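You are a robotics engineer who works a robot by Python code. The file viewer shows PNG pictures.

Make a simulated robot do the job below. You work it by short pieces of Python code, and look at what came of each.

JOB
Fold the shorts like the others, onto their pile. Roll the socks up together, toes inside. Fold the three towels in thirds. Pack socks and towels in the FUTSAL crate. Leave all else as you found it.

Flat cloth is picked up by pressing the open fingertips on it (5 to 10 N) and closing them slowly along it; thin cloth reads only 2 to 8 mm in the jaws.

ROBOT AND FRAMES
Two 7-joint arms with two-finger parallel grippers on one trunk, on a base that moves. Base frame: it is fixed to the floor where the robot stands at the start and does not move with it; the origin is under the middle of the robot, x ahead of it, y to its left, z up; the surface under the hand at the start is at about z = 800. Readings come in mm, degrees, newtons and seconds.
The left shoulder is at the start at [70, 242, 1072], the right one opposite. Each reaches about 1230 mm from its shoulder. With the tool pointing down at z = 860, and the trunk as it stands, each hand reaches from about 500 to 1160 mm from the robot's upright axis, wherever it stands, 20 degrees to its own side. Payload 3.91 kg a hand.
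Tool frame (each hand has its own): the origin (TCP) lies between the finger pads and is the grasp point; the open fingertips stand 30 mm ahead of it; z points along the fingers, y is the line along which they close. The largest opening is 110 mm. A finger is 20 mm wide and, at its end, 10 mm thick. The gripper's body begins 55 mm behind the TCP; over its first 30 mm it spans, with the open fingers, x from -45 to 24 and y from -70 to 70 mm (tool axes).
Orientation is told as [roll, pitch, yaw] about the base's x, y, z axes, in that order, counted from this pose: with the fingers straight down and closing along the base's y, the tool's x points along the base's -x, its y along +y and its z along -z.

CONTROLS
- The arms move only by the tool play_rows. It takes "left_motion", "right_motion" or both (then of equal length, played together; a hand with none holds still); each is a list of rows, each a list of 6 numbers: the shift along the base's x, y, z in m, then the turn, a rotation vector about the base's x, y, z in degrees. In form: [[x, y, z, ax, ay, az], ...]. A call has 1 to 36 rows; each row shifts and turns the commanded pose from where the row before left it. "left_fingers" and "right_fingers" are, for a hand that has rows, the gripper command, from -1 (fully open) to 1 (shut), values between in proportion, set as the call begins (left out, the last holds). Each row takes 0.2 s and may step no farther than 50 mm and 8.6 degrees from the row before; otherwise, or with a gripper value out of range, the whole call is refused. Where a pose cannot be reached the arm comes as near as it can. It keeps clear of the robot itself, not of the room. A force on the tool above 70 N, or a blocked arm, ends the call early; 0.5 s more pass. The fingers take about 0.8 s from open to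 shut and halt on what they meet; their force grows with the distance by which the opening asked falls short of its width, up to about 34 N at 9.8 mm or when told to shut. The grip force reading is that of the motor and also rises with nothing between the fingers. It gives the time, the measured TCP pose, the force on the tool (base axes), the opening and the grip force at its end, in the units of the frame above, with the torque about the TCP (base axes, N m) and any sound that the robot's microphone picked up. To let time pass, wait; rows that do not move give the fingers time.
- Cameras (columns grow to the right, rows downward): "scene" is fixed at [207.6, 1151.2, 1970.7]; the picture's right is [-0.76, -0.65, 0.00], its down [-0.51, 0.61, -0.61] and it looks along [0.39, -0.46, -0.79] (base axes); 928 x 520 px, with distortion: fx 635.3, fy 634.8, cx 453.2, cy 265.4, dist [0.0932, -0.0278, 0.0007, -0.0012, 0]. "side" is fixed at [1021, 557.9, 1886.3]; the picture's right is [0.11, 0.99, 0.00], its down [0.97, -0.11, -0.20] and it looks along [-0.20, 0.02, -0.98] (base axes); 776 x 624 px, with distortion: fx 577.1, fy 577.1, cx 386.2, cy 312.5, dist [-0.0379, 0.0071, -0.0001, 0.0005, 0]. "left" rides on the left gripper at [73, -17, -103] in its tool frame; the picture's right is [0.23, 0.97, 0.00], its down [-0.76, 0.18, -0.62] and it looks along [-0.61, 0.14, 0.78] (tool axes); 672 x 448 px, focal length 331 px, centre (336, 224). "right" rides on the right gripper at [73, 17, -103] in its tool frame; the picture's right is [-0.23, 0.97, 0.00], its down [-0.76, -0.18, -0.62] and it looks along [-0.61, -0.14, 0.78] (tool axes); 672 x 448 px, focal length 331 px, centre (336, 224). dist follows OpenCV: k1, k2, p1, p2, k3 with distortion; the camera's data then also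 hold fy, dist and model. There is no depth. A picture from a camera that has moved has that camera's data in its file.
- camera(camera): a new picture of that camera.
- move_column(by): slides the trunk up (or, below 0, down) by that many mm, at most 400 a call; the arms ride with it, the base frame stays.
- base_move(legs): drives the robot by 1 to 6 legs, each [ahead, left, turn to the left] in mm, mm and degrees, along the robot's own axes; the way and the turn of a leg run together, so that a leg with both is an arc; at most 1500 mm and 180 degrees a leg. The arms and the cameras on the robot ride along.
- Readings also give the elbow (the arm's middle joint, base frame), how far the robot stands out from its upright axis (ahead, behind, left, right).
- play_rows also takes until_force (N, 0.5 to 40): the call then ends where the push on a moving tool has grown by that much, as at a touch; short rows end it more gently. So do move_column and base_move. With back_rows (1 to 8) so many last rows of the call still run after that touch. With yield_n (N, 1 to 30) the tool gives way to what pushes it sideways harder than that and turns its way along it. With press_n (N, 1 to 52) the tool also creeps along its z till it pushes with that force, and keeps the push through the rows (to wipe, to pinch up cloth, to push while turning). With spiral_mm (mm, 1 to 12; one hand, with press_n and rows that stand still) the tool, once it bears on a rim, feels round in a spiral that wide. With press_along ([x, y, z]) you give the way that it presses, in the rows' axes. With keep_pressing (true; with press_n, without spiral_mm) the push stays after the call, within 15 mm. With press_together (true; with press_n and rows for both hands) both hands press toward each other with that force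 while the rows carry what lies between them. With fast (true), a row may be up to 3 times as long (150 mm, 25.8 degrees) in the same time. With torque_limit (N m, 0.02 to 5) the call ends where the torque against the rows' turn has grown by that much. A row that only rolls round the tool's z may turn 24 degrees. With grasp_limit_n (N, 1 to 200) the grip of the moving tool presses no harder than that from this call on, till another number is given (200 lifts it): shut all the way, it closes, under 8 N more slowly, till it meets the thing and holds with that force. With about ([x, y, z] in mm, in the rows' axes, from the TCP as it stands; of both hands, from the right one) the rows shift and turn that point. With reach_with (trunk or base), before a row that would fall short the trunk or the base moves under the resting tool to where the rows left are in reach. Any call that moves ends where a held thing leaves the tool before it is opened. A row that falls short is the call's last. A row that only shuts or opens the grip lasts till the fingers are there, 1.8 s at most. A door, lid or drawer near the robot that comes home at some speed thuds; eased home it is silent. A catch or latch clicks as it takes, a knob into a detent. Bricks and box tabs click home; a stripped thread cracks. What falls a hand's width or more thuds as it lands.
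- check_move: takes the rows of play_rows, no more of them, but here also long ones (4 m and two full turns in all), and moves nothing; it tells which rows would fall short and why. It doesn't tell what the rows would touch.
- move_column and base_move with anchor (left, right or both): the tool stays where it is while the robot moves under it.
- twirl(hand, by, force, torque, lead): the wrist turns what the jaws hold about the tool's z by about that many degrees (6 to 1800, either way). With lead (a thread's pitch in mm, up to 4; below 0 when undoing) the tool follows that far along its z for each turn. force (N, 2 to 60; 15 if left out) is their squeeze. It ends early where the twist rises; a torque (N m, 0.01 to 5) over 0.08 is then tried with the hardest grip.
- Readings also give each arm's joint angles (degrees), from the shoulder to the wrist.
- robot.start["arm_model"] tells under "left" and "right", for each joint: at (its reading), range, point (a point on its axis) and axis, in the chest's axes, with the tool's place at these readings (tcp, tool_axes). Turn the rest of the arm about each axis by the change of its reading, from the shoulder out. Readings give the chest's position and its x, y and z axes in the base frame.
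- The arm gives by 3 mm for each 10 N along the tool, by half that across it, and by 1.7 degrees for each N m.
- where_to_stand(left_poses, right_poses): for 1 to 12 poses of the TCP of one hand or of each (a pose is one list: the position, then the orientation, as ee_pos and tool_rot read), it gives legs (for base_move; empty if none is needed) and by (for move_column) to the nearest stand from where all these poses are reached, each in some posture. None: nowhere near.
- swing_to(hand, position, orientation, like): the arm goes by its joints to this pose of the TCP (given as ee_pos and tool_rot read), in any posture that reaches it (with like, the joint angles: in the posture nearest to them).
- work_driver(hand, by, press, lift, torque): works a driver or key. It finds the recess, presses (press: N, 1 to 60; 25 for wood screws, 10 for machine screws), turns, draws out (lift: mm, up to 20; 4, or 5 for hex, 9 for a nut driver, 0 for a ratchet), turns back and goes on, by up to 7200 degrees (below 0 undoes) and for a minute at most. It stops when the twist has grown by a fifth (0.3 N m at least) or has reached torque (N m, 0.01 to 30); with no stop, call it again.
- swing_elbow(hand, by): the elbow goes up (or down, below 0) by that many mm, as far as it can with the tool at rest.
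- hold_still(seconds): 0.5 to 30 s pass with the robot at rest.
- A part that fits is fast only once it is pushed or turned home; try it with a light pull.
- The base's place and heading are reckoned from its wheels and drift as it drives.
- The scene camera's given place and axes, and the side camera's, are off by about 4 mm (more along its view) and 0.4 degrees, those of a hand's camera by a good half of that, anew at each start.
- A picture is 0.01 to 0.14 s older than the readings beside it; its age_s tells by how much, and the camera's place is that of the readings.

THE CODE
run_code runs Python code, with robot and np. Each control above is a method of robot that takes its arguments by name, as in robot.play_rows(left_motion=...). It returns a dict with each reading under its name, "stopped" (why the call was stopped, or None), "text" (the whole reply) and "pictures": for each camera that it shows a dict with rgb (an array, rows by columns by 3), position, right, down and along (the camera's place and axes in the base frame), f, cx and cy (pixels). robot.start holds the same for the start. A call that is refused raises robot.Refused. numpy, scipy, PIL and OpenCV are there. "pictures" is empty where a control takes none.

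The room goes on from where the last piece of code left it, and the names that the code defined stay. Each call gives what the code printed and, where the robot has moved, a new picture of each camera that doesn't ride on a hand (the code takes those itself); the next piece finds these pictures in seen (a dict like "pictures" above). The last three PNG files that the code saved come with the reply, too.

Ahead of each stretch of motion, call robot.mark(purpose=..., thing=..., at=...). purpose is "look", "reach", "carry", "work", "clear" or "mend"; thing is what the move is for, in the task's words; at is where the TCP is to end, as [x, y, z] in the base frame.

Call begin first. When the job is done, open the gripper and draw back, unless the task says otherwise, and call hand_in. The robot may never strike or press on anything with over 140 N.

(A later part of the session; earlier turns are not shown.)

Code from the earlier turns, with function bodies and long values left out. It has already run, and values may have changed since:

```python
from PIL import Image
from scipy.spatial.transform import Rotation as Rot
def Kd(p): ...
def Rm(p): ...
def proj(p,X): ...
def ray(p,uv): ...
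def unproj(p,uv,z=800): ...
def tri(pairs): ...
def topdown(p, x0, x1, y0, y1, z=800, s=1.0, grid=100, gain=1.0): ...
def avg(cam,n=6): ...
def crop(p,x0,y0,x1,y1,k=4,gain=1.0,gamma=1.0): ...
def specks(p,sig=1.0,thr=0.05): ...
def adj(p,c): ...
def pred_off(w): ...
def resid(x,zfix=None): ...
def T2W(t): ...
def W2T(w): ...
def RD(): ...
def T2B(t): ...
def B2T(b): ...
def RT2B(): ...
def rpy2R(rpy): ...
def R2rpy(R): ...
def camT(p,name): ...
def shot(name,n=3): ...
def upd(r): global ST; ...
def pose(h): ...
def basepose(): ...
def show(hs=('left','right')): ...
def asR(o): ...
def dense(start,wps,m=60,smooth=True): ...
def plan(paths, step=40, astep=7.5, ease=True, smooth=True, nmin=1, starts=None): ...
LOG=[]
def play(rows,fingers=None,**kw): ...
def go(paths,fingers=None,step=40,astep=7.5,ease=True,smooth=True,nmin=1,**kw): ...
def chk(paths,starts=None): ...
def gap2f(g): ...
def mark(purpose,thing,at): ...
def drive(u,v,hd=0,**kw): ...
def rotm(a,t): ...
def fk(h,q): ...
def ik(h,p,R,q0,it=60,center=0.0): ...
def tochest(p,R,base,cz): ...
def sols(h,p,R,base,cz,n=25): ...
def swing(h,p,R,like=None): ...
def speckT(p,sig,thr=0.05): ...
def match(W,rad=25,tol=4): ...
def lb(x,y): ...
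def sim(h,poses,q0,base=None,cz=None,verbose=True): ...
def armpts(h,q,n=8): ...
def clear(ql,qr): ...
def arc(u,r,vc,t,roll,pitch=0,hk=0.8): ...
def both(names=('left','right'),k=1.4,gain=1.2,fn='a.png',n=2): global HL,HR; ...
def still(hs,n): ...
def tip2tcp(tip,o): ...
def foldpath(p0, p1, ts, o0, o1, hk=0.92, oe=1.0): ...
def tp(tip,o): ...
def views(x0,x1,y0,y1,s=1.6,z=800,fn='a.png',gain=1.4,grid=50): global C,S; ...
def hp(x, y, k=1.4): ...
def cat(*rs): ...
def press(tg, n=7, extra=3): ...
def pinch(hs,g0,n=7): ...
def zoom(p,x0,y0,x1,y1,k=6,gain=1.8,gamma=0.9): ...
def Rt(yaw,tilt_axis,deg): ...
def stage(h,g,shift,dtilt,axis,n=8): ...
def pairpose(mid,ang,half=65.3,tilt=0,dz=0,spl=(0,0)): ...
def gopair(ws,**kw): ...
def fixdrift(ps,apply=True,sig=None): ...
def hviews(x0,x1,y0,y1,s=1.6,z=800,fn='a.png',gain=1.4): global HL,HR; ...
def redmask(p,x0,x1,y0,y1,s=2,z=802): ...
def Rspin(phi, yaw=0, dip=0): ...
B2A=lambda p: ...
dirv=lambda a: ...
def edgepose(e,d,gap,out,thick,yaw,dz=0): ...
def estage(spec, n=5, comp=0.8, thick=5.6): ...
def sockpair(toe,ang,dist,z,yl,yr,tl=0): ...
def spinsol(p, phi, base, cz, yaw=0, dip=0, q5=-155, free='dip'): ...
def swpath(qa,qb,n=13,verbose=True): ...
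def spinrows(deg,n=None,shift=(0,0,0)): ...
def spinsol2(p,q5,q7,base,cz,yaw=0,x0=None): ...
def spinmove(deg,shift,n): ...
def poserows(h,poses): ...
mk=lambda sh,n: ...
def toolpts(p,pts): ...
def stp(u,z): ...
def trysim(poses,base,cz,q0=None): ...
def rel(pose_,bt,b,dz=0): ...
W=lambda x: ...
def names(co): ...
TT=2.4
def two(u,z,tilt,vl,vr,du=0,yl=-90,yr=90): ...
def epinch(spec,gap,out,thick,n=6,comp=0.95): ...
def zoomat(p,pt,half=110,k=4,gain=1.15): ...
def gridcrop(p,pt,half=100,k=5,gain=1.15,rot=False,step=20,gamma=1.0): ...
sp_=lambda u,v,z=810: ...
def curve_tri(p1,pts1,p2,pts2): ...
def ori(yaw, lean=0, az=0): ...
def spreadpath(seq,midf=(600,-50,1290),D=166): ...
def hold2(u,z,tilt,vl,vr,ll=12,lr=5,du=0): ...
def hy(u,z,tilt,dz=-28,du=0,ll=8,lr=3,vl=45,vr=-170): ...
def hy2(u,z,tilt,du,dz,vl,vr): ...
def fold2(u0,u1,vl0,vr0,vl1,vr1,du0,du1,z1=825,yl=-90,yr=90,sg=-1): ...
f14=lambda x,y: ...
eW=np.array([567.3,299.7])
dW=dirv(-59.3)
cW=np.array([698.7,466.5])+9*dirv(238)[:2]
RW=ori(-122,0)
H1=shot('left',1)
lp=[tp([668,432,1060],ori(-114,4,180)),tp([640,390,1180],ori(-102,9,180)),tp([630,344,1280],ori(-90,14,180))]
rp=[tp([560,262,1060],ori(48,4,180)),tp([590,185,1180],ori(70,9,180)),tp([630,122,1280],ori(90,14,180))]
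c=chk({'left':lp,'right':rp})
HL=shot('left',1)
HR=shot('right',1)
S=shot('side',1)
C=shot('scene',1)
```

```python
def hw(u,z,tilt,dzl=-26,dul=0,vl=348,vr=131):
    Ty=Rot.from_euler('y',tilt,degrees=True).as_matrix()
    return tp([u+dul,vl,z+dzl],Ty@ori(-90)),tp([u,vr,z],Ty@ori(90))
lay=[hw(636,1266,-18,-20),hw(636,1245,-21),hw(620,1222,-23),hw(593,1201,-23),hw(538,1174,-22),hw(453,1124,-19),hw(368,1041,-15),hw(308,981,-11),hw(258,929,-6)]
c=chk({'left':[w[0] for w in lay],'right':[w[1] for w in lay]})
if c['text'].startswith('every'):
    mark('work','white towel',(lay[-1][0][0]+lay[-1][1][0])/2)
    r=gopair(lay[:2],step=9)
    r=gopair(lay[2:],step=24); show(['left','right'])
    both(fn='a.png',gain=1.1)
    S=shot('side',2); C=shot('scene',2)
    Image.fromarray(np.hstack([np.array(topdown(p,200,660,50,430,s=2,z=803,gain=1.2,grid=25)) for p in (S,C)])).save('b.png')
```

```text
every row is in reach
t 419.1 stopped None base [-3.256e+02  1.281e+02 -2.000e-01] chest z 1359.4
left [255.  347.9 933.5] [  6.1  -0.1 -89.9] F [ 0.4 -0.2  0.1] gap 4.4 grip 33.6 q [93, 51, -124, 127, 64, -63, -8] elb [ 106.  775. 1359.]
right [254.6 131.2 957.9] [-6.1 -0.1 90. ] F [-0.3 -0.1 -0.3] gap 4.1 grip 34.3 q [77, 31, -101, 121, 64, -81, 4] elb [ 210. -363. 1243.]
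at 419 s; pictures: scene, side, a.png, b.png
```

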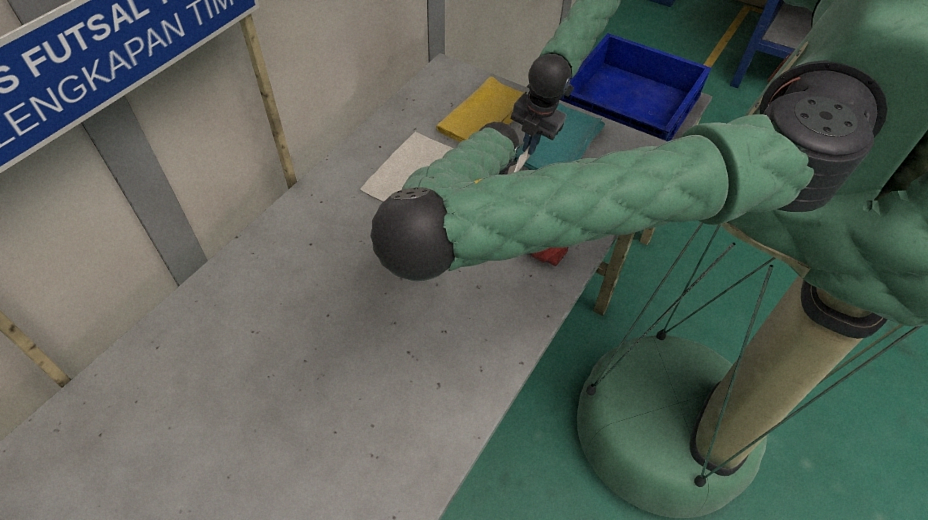

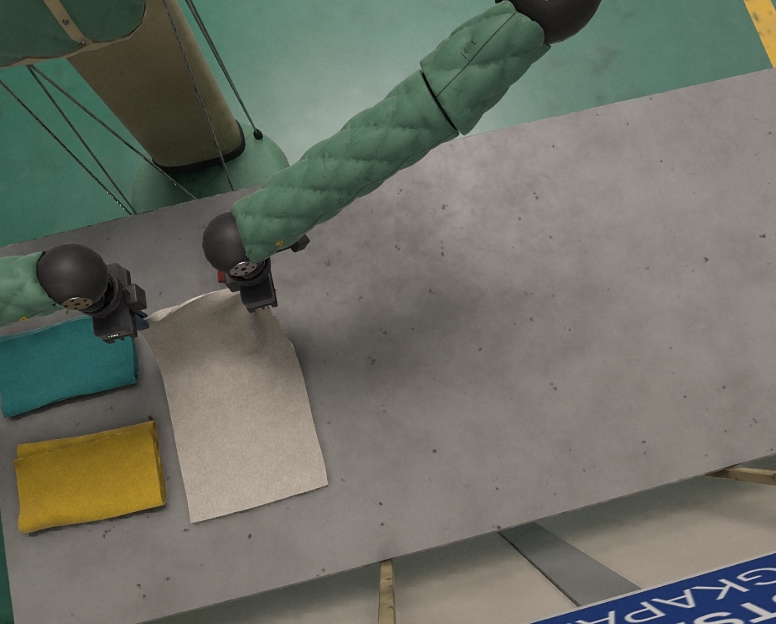

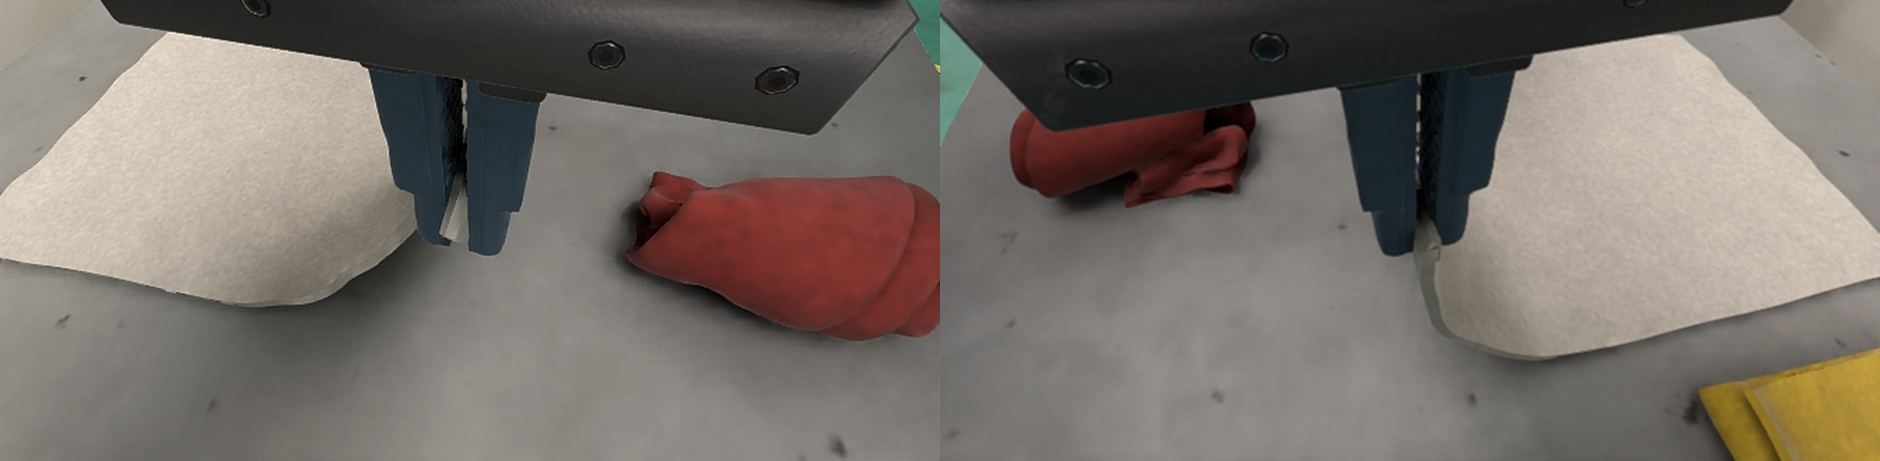

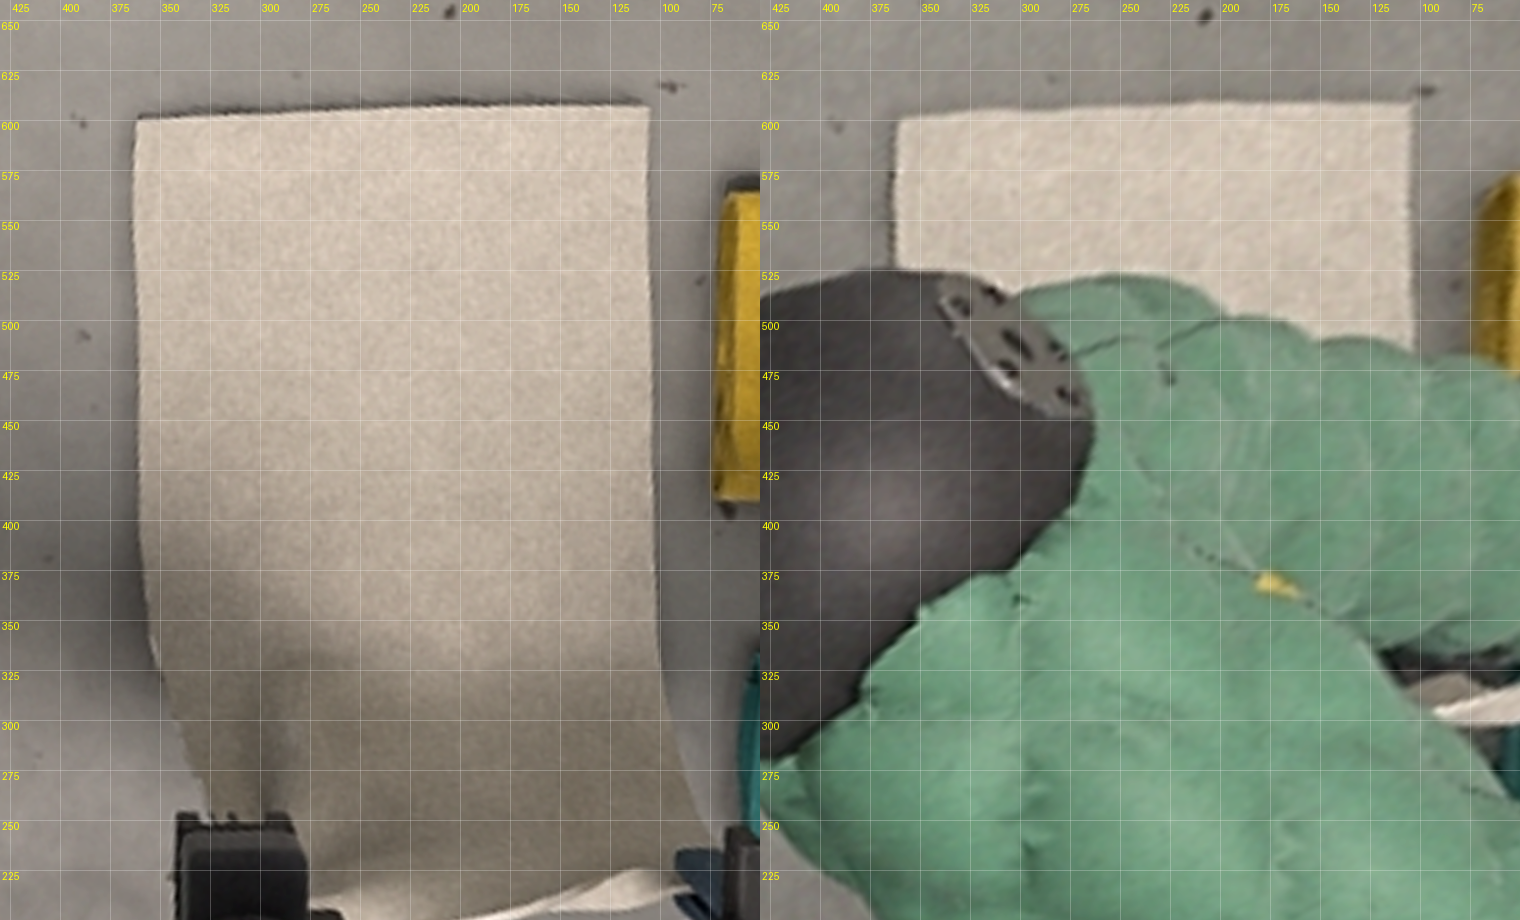

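```python
ws=[hw(283,914,5,-26,0,346,129),hw(316,892,18,-21,-5,344,126),hw(358,858,31,-12,-13,342,124),hw(402,819,42,1,-21,340,122)]
c=chk({'left':[w[0] for w in ws],'right':[w[1] for w in ws]})
if c['text'].startswith('every'):
    mark('work','white towel',(ws[-1][0][0]+ws[-1][1][0])/2)
    r=gopair(ws,step=26,astep=6); show(['left','right'])
    both(fn='c.png',gain=1.1)
    mark('clear','white towel',[450,232,875])
    PLs=[hw(404,825,42,1,-21,340,122),hw(411,831,42,1,-21,341,122),hw(423,838,38,1,-21,342,122),hw(443,848,31,1,-18,343,122)]
    r=play({'left':poserows('left',[w[0] for w in PLs]),'right':poserows('right',[w[1] for w in PLs])},{'left':gap2f(38),'right':gap2f(38)})
    both(fn='a.png',gain=1.1)
    S=shot('side',2); C=shot('scene',2)
    Image.fromarray(np.hstack([np.array(topdown(p,250,660,50,430,s=2,z=805,gain=1.2,grid=25)) for p in (S,C)])).save('b.png')
```

```text
every row is in reach
t 422.2 stopped None base [-3.255e+02  1.281e+02 -2.000e-01] chest z 1359.2
left [401.8 341.2 841.2] [-42.1   0.1 -90.1] F [ 0.2 -0.6 -0.2] gap 4.4 grip 34.3 q [81, 32, -118, 78, 119, -88, -51] elb [ 214.  626. 1269.]
right [423.2 121.4 840.7] [41.7 -0.  89.9] F [-0.2  0.2 -0.8] gap 4.1 grip 34.1 q [68, 17, -95, 68, 107, -98, -39] elb [ 231. -239. 1160.]
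at 424 s; pictures: scene, side, c.png, a.png, b.png
```

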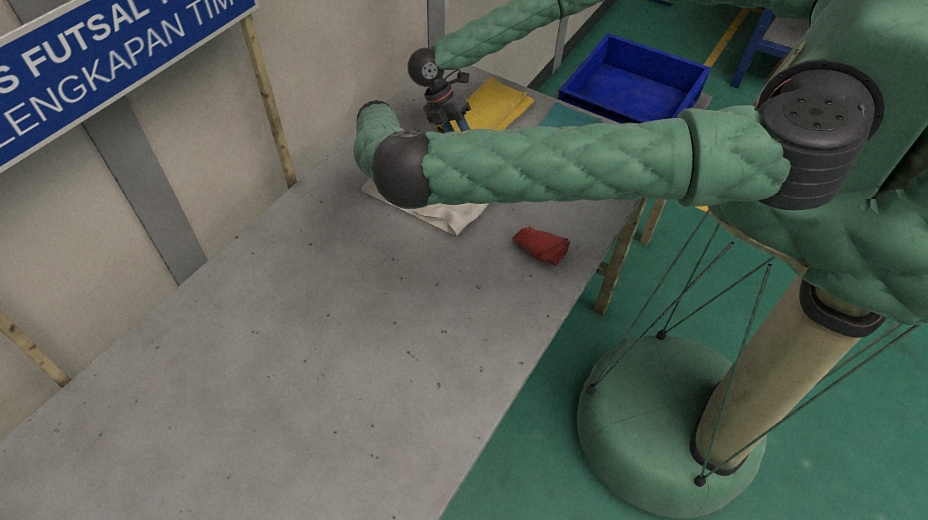

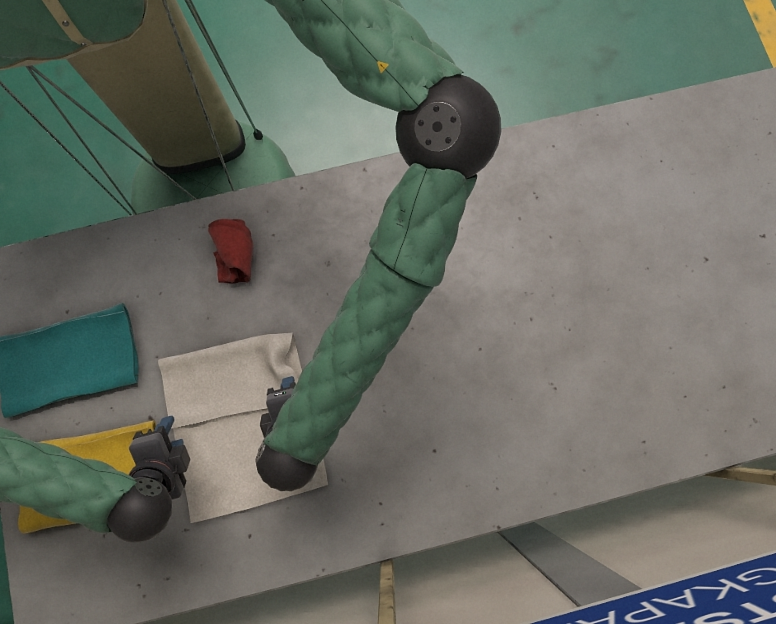

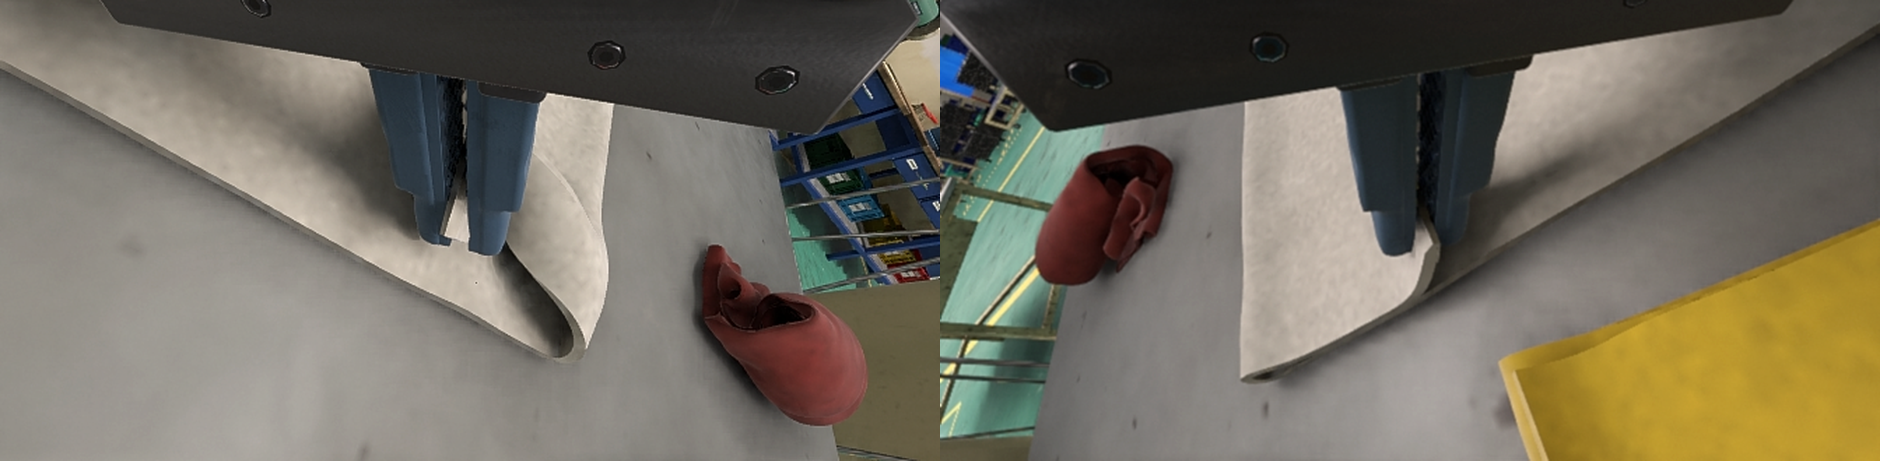

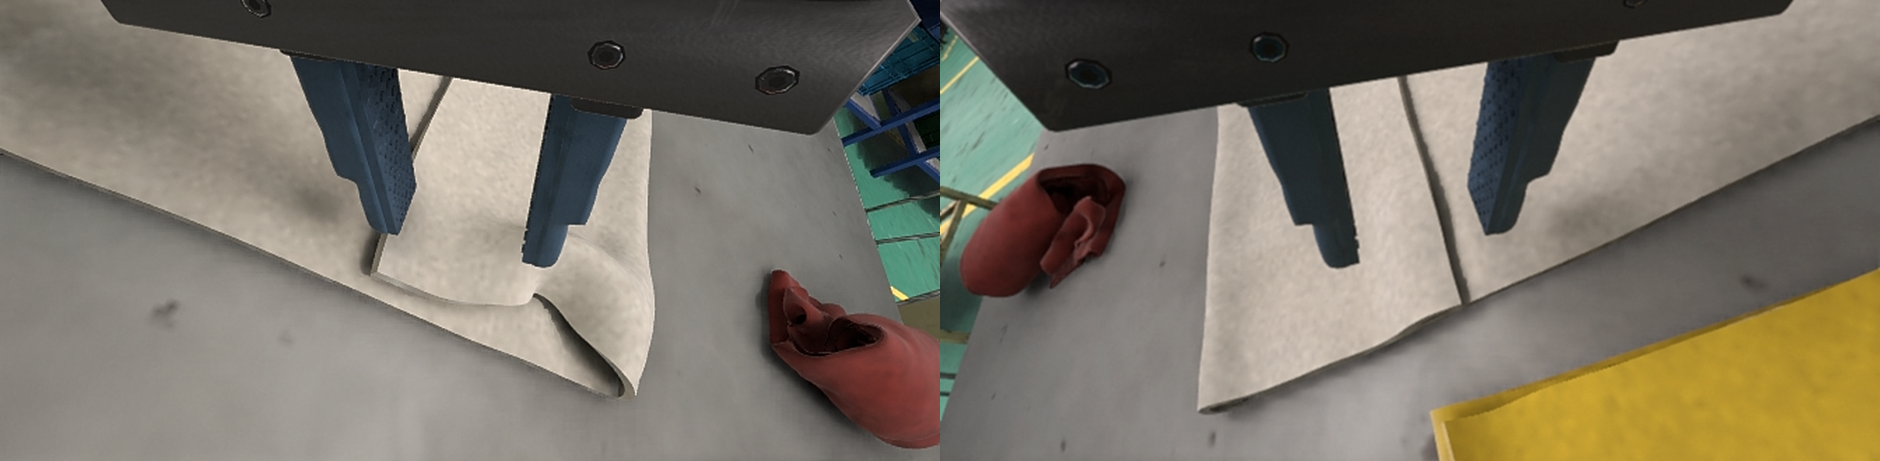

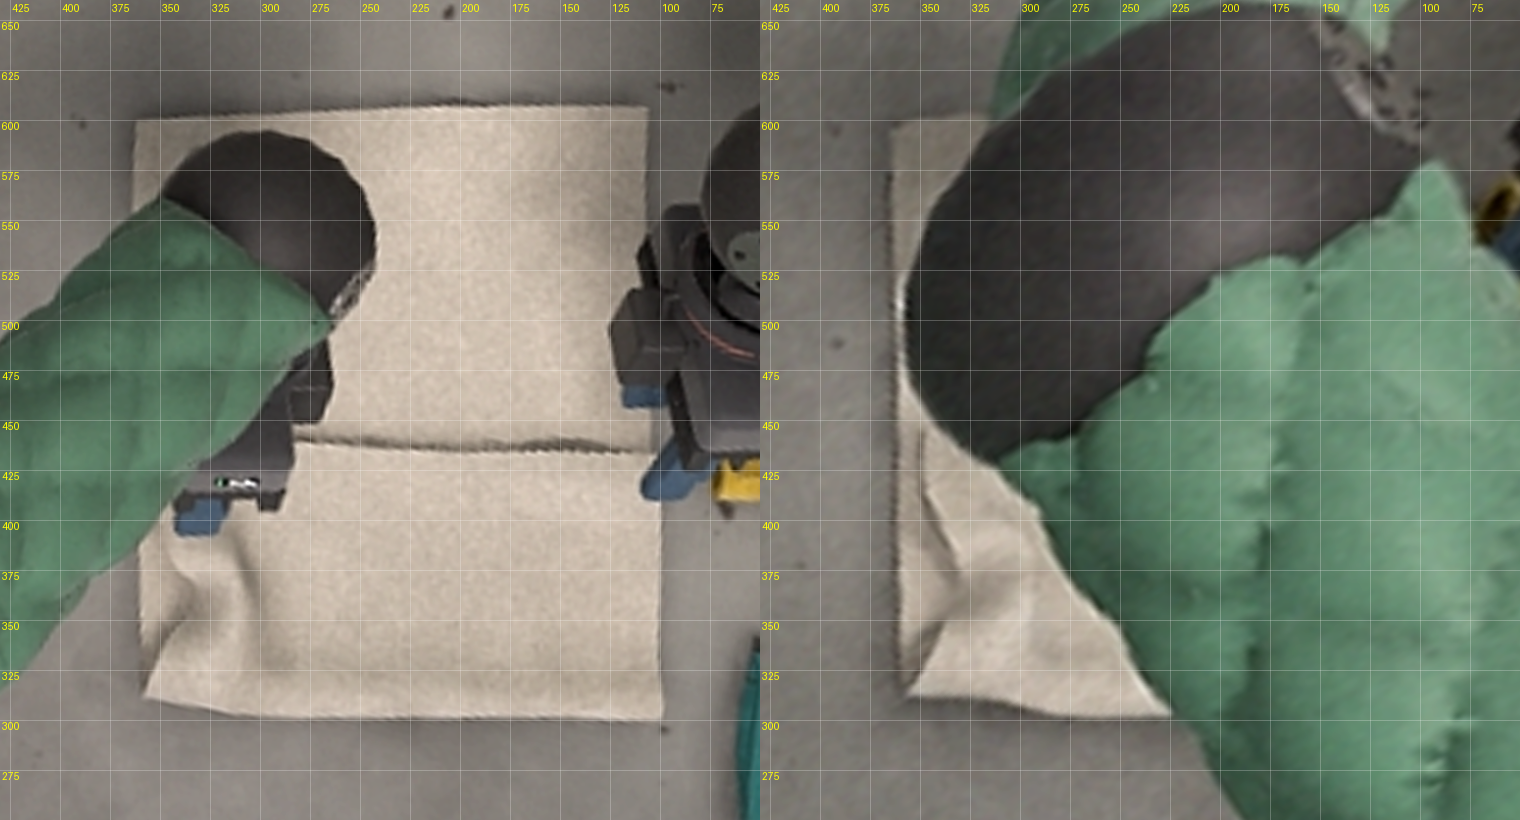

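```python
show()
S=shot('side',3)
topdown(S,0,760,-650,500,800,1.1,100,1.0).save('a.png')
```

```text
t 424.4 stopped None base [-3.256e+02  1.281e+02 -2.000e-01] chest z 1360.2
left [440.9 342.5 874.7] [-30.9   0.1 -90.1] F [ 0.2 -0.  -0.1] gap 38.5 grip 0.0 q [85, 33, -118, 80, 113, -81, -49] elb [ 213.  637. 1303.]
right [456.6 121.7 874.3] [31.2 -0.1 90.2] F [ 0.  -0.5 -1. ] gap 38.1 grip 0.1 q [72, 18, -96, 71, 102, -92, -38] elb [ 241. -251. 1196.]
at 424 s; pictures: a.png
```

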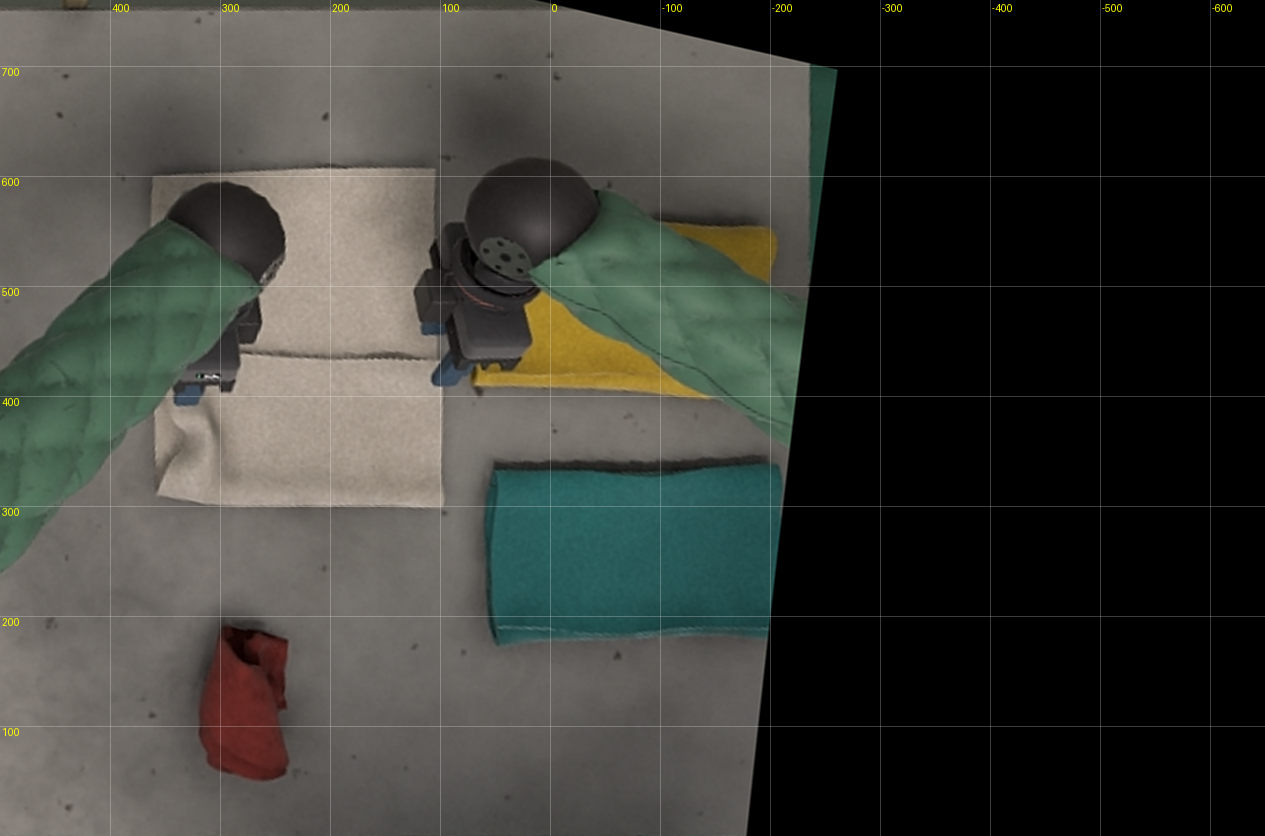

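```python
both(k=1.4,gain=1.1,fn='b.png')
topdown(S,260,660,60,420,803,2.6,50,1.1).save('a.png')
```

```text
at 424 s; pictures: b.png, a.png
```

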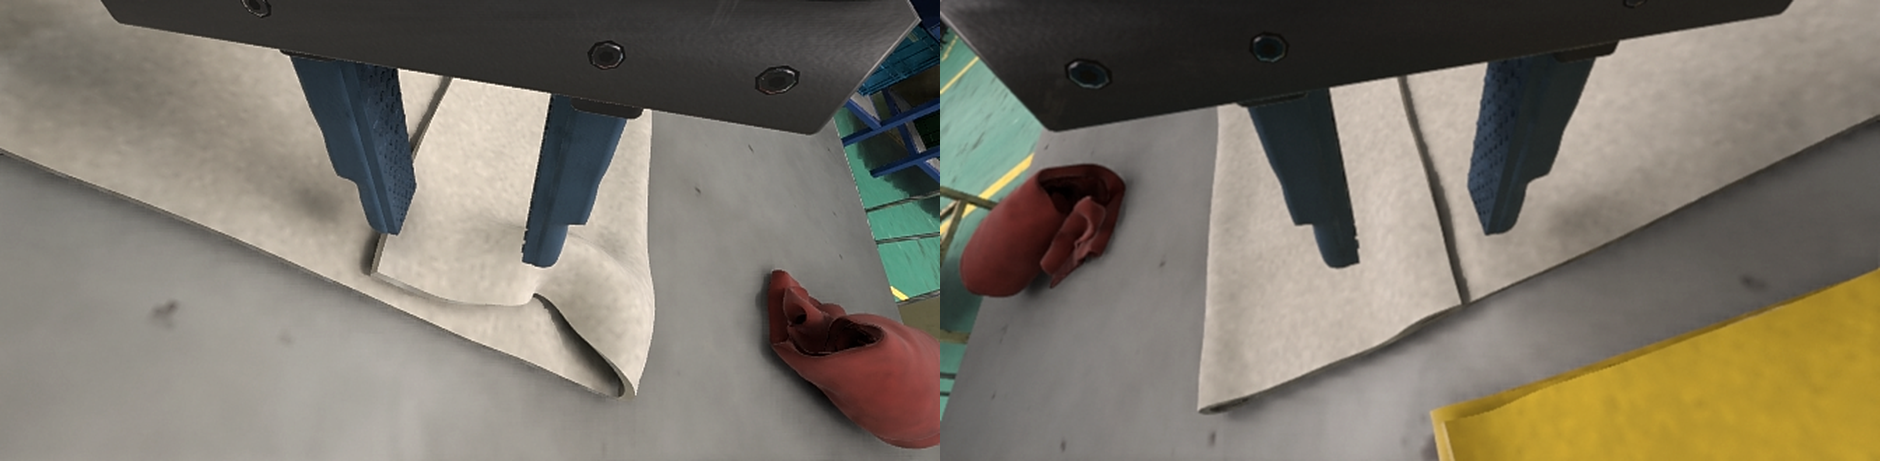

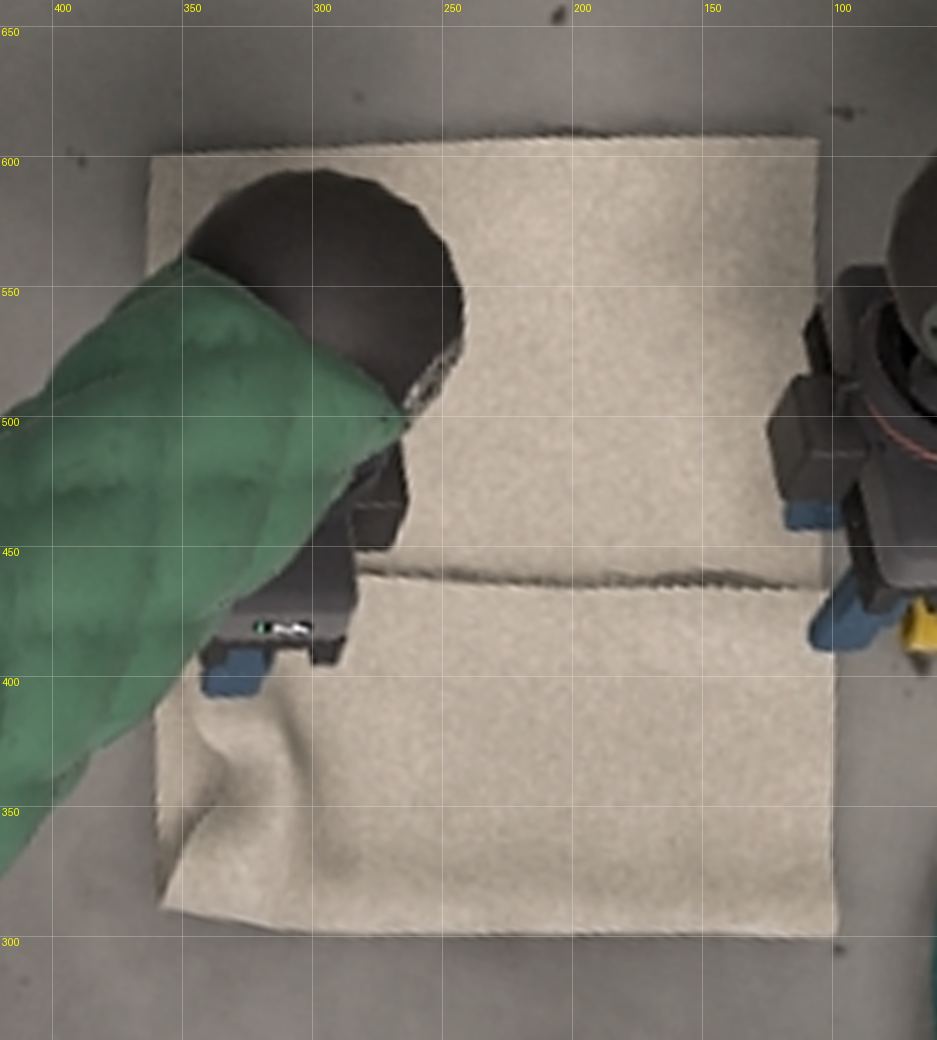

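```python
eL=(601.5,345); eR=(607,121); d=dirv(1)
hvR=edgepose(eR,d,38,5,TT,90,24); hvL=edgepose(eL,d,38,5,TT,-90,24)
print(hvR[0],hvL[0])
mark('reach','white towel (pucker in its first flap)',[378,292,842])
go({'left':[tp([402,305,850],ori(-90,14,0)),tp([378,292,813],ori(-90))],
    'right':[tp([520,121,858],ori(90,14,0)),hvR]},fingers={'left':1},step=30,astep=6)
mark('work','white towel (smooth the flap)',[335,380,865])
go({'left':[tp([366,312,809],ori(-90)),tp([352,336,808.5],ori(-90)),tp([340,360,809],ori(-90)),tp([338,374,822],ori(-90)),tp([352,372,850],ori(-90))]},step=12)
show()
both(k=1.4,gain=1.1,fn='b.png')
```

```text
[594.60113028 120.78357692 855.15734345] [589.10113028 344.78357692 855.15734345]
t 429.7 stopped None base [-3.256e+02  1.281e+02 -2.000e-01] chest z 1359.9
left [352.2 371.5 879.7] [ -0.1  -0.2 -90.1] F [ 0.4 -0.1  0.1] gap 0.0 grip 23.7 q [89, 47, -122, 110, 77, -60, -24] elb [ 135.  746. 1337.]
right [595.  121.4 855.4] [ 3.3  0.1 89.7] F [ 0.   0.  -0.5] gap 38.1 grip 0.0 q [74, 15, -98, 61, 84, -74, -41] elb [ 255. -214. 1212.]
at 430 s; pictures: scene, side, b.png
```

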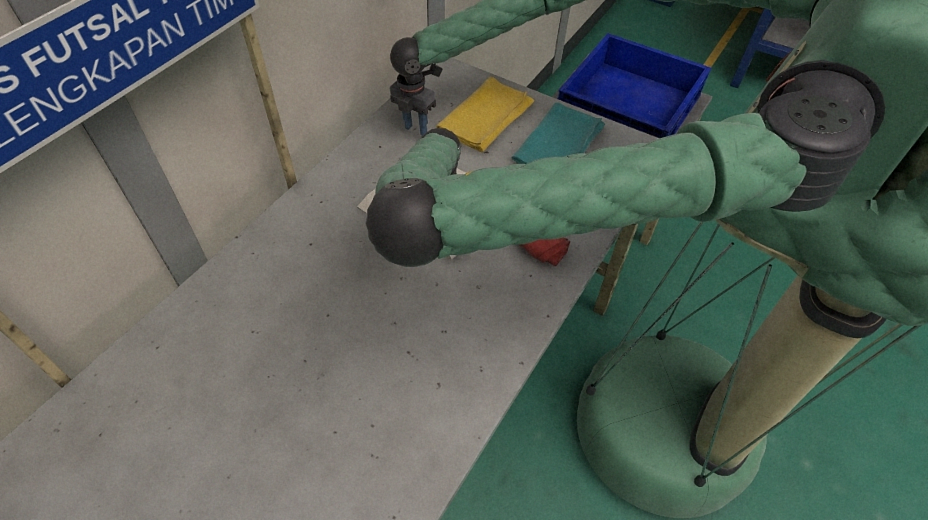

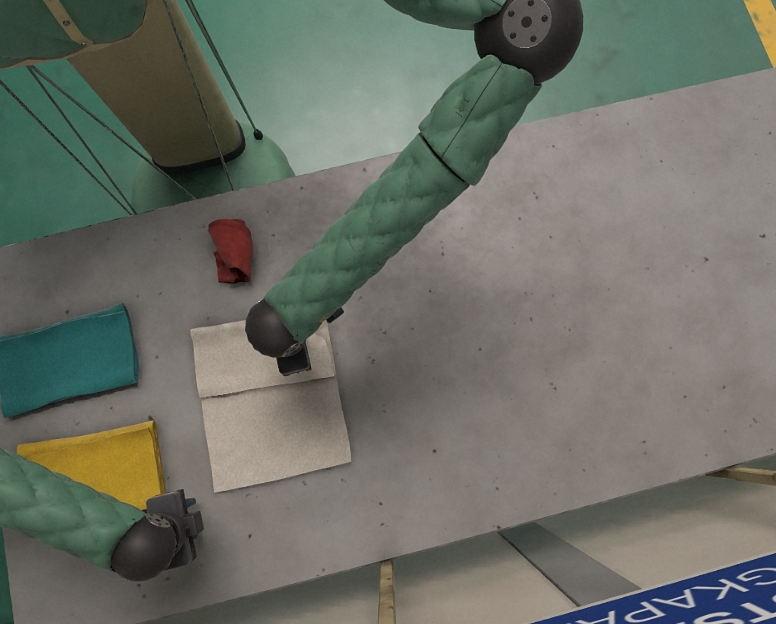

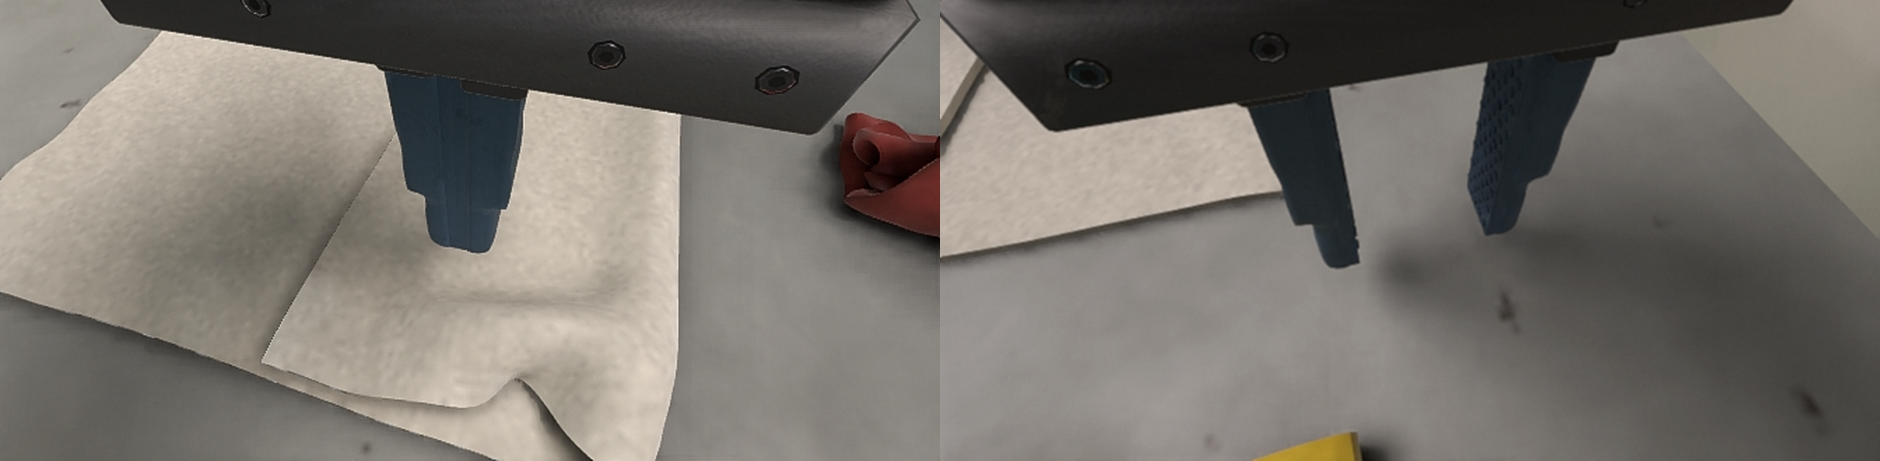

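```python
S=shot('side',3)
topdown(S,240,680,60,520,803,2.2,50,1.1).save('a.png')
HL=shot('left',3)
crop(HL,0,0,672,448,2,1.1).rotate(180).save('b.png')
print(LOG[-1])
```

```text
clock: 429.7
left_ee_pos: [857.6, 430.6, 879.7]
left_tool_rot: [-0.1, -0.2, -81.8]
left_ft_force: [0.4, 0.0, 0.1]
left_ft_torque: [0.0, 0.05, 0.01]
left_finger_gap: 0.0
left_gripper_force: 23.7
left_joint angles: [89.4, 47.1, -122.1, 109.7, 76.8, -59.5, -23.6]
left_elbow: [589.0, 770.0, 1337.0]
right_ee_pos: [1133.9, 218.0, 855.4]
right_tool_rot: [3.3, 0.1, 98.0]
right_ft_force: [0.0, 0.0, -0.5]
right_ft_torque: [0.01, 0.0, -0.01]
right_finger_gap: 38.1
right_gripper_force: 0.0
right_joint angles: [74.4, 14.6, -98.2, 61.2, 84.2, -74.0, -41.4]
right_elbow: [846.0, -163.0, 1212.0]
left joints allow a turn about the tool's z of: [150.0, -200.0]
trunk travel left (down, up): [-805.0, 135.0]
robot x, y, heading: [221.9, 92.2, 8.1]
stands out: [1000.0, 270.0, 720.0, 430.0]
chest position: [235.4, 98.3, 1359.9]
chest axes: [[0.9896, 0.1432, -0.0111], [-0.1433, 0.9897, -0.0022], [0.0107, 0.0038, 0.9999]]
at 430 s; pictures: a.png, b.png
```

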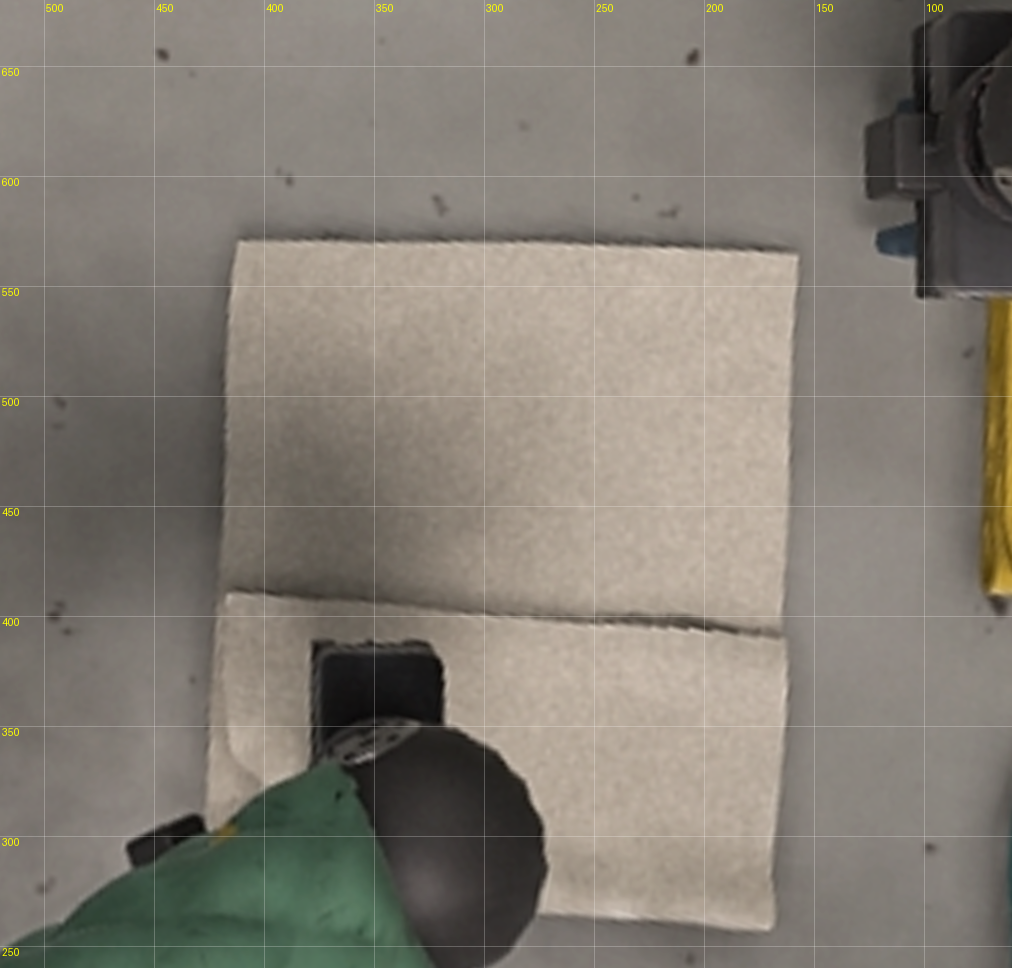

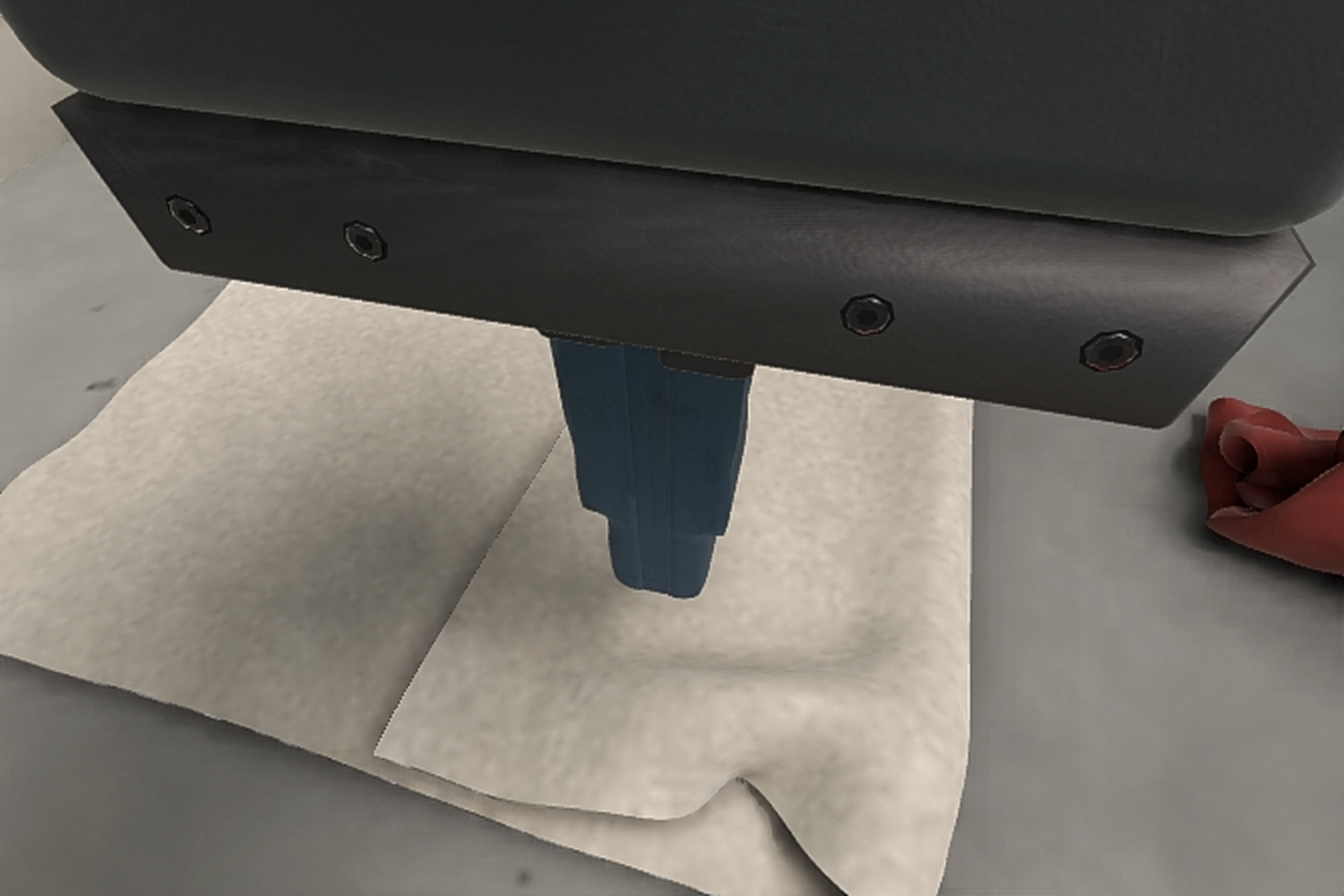

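```python
def r2(x,y,k=2): return (672-x/k-0.5,448-y/k-0.5)
for nm,(x,y) in dict(peak=(741,779),valley=(670,820),corner=(376,752),low=(845,893)).items():
    print(nm,[unproj(HL,np.array([r2(x,y)]),z)[0].round(0).tolist() for z in (805,812,820,828)])
gridcrop(S,(330,400,810),40,10,1.1,True).save('a.png')
topdown(HL,240,460,300,460,806,5,20,1.1).save('b.png')
```

```text
peak [[327.0, 405.0, 805.0], [327.0, 406.0, 812.0], [328.0, 408.0, 820.0], [328.0, 410.0, 828.0]]
valley [[342.0, 417.0, 805.0], [342.0, 418.0, 812.0], [342.0, 420.0, 820.0], [341.0, 421.0, 828.0]]
corner [[417.0, 419.0, 805.0], [414.0, 420.0, 812.0], [410.0, 422.0, 820.0], [407.0, 423.0, 828.0]]
low [[301.0, 423.0, 805.0], [302.0, 423.0, 812.0], [304.0, 425.0, 820.0], [305.0, 426.0, 828.0]]
at 430 s; pictures: a.png, b.png
```

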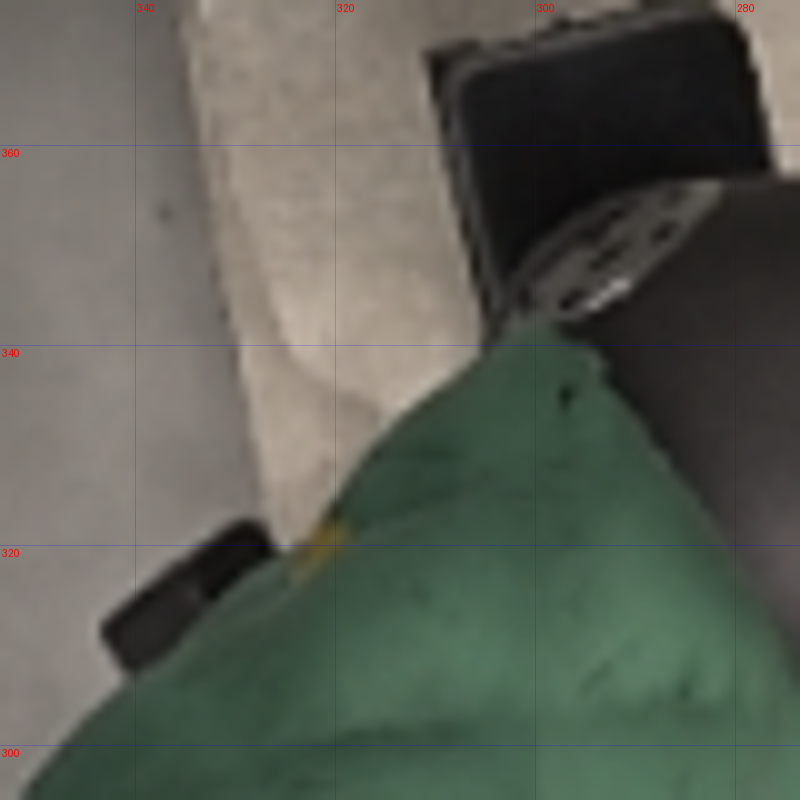

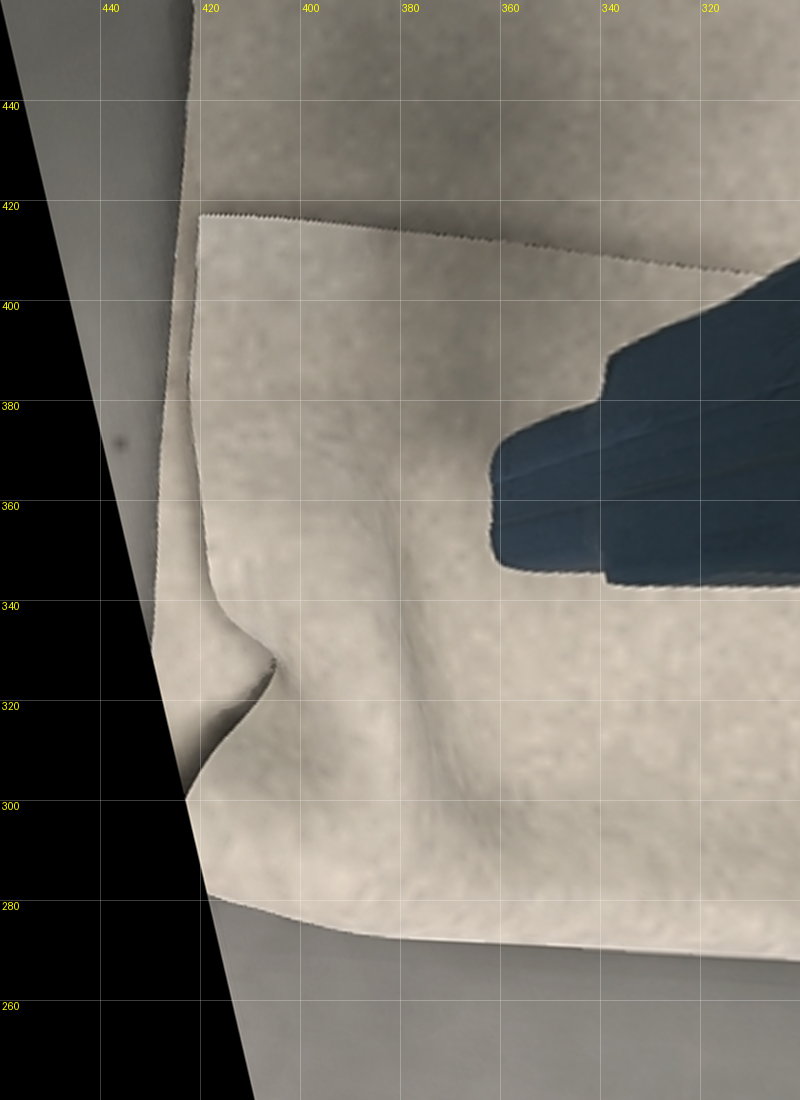

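```python
d=dirv(-2); eL=(570.5,396); eR=(565.5,173)
hvR=edgepose(eR,d,38,5,TT,88,24); hvL=edgepose(eL,d,38,5,TT,-92,24)
mark('reach','white towel (far hem)',hvL[0]-[0,0,24])
go({'left':[tp([470,388,850],ori(-91)),hvL],'right':[(np.array([572,148,858.]),hvR[1]),hvR]},fingers={'left':gap2f(38)},step=35,astep=6)
show()
both(k=1.4,gain=1.1,fn='b.png')
ims=[topdown(HL,500,620,340,440,802,5,20,1.1),topdown(HR,500,620,130,230,802,5,20,1.1)]
Image.fromarray(np.hstack([np.array(i) for i in ims])).save('a.png')
```

```text
t 431.8 stopped None base [-3.256e+02  1.281e+02 -2.000e-01] chest z 1359.2
left [557.7 395.9 854.9] [ -3.2   0.2 -91.8] F [ 0.4 -0.1 -0.3] gap 38.1 grip 0.0 q [85, 35, -117, 76, 95, -62, -51] elb [ 204.  651. 1303.]
right [553.  173.6 855.7] [ 2.9  0.  88.3] F [-0.3  0.  -1. ] gap 38.1 grip 0.0 q [74, 14, -99, 67, 82, -74, -32] elb [ 256. -204. 1209.]
at 432 s; pictures: scene, side, b.png, a.png
```

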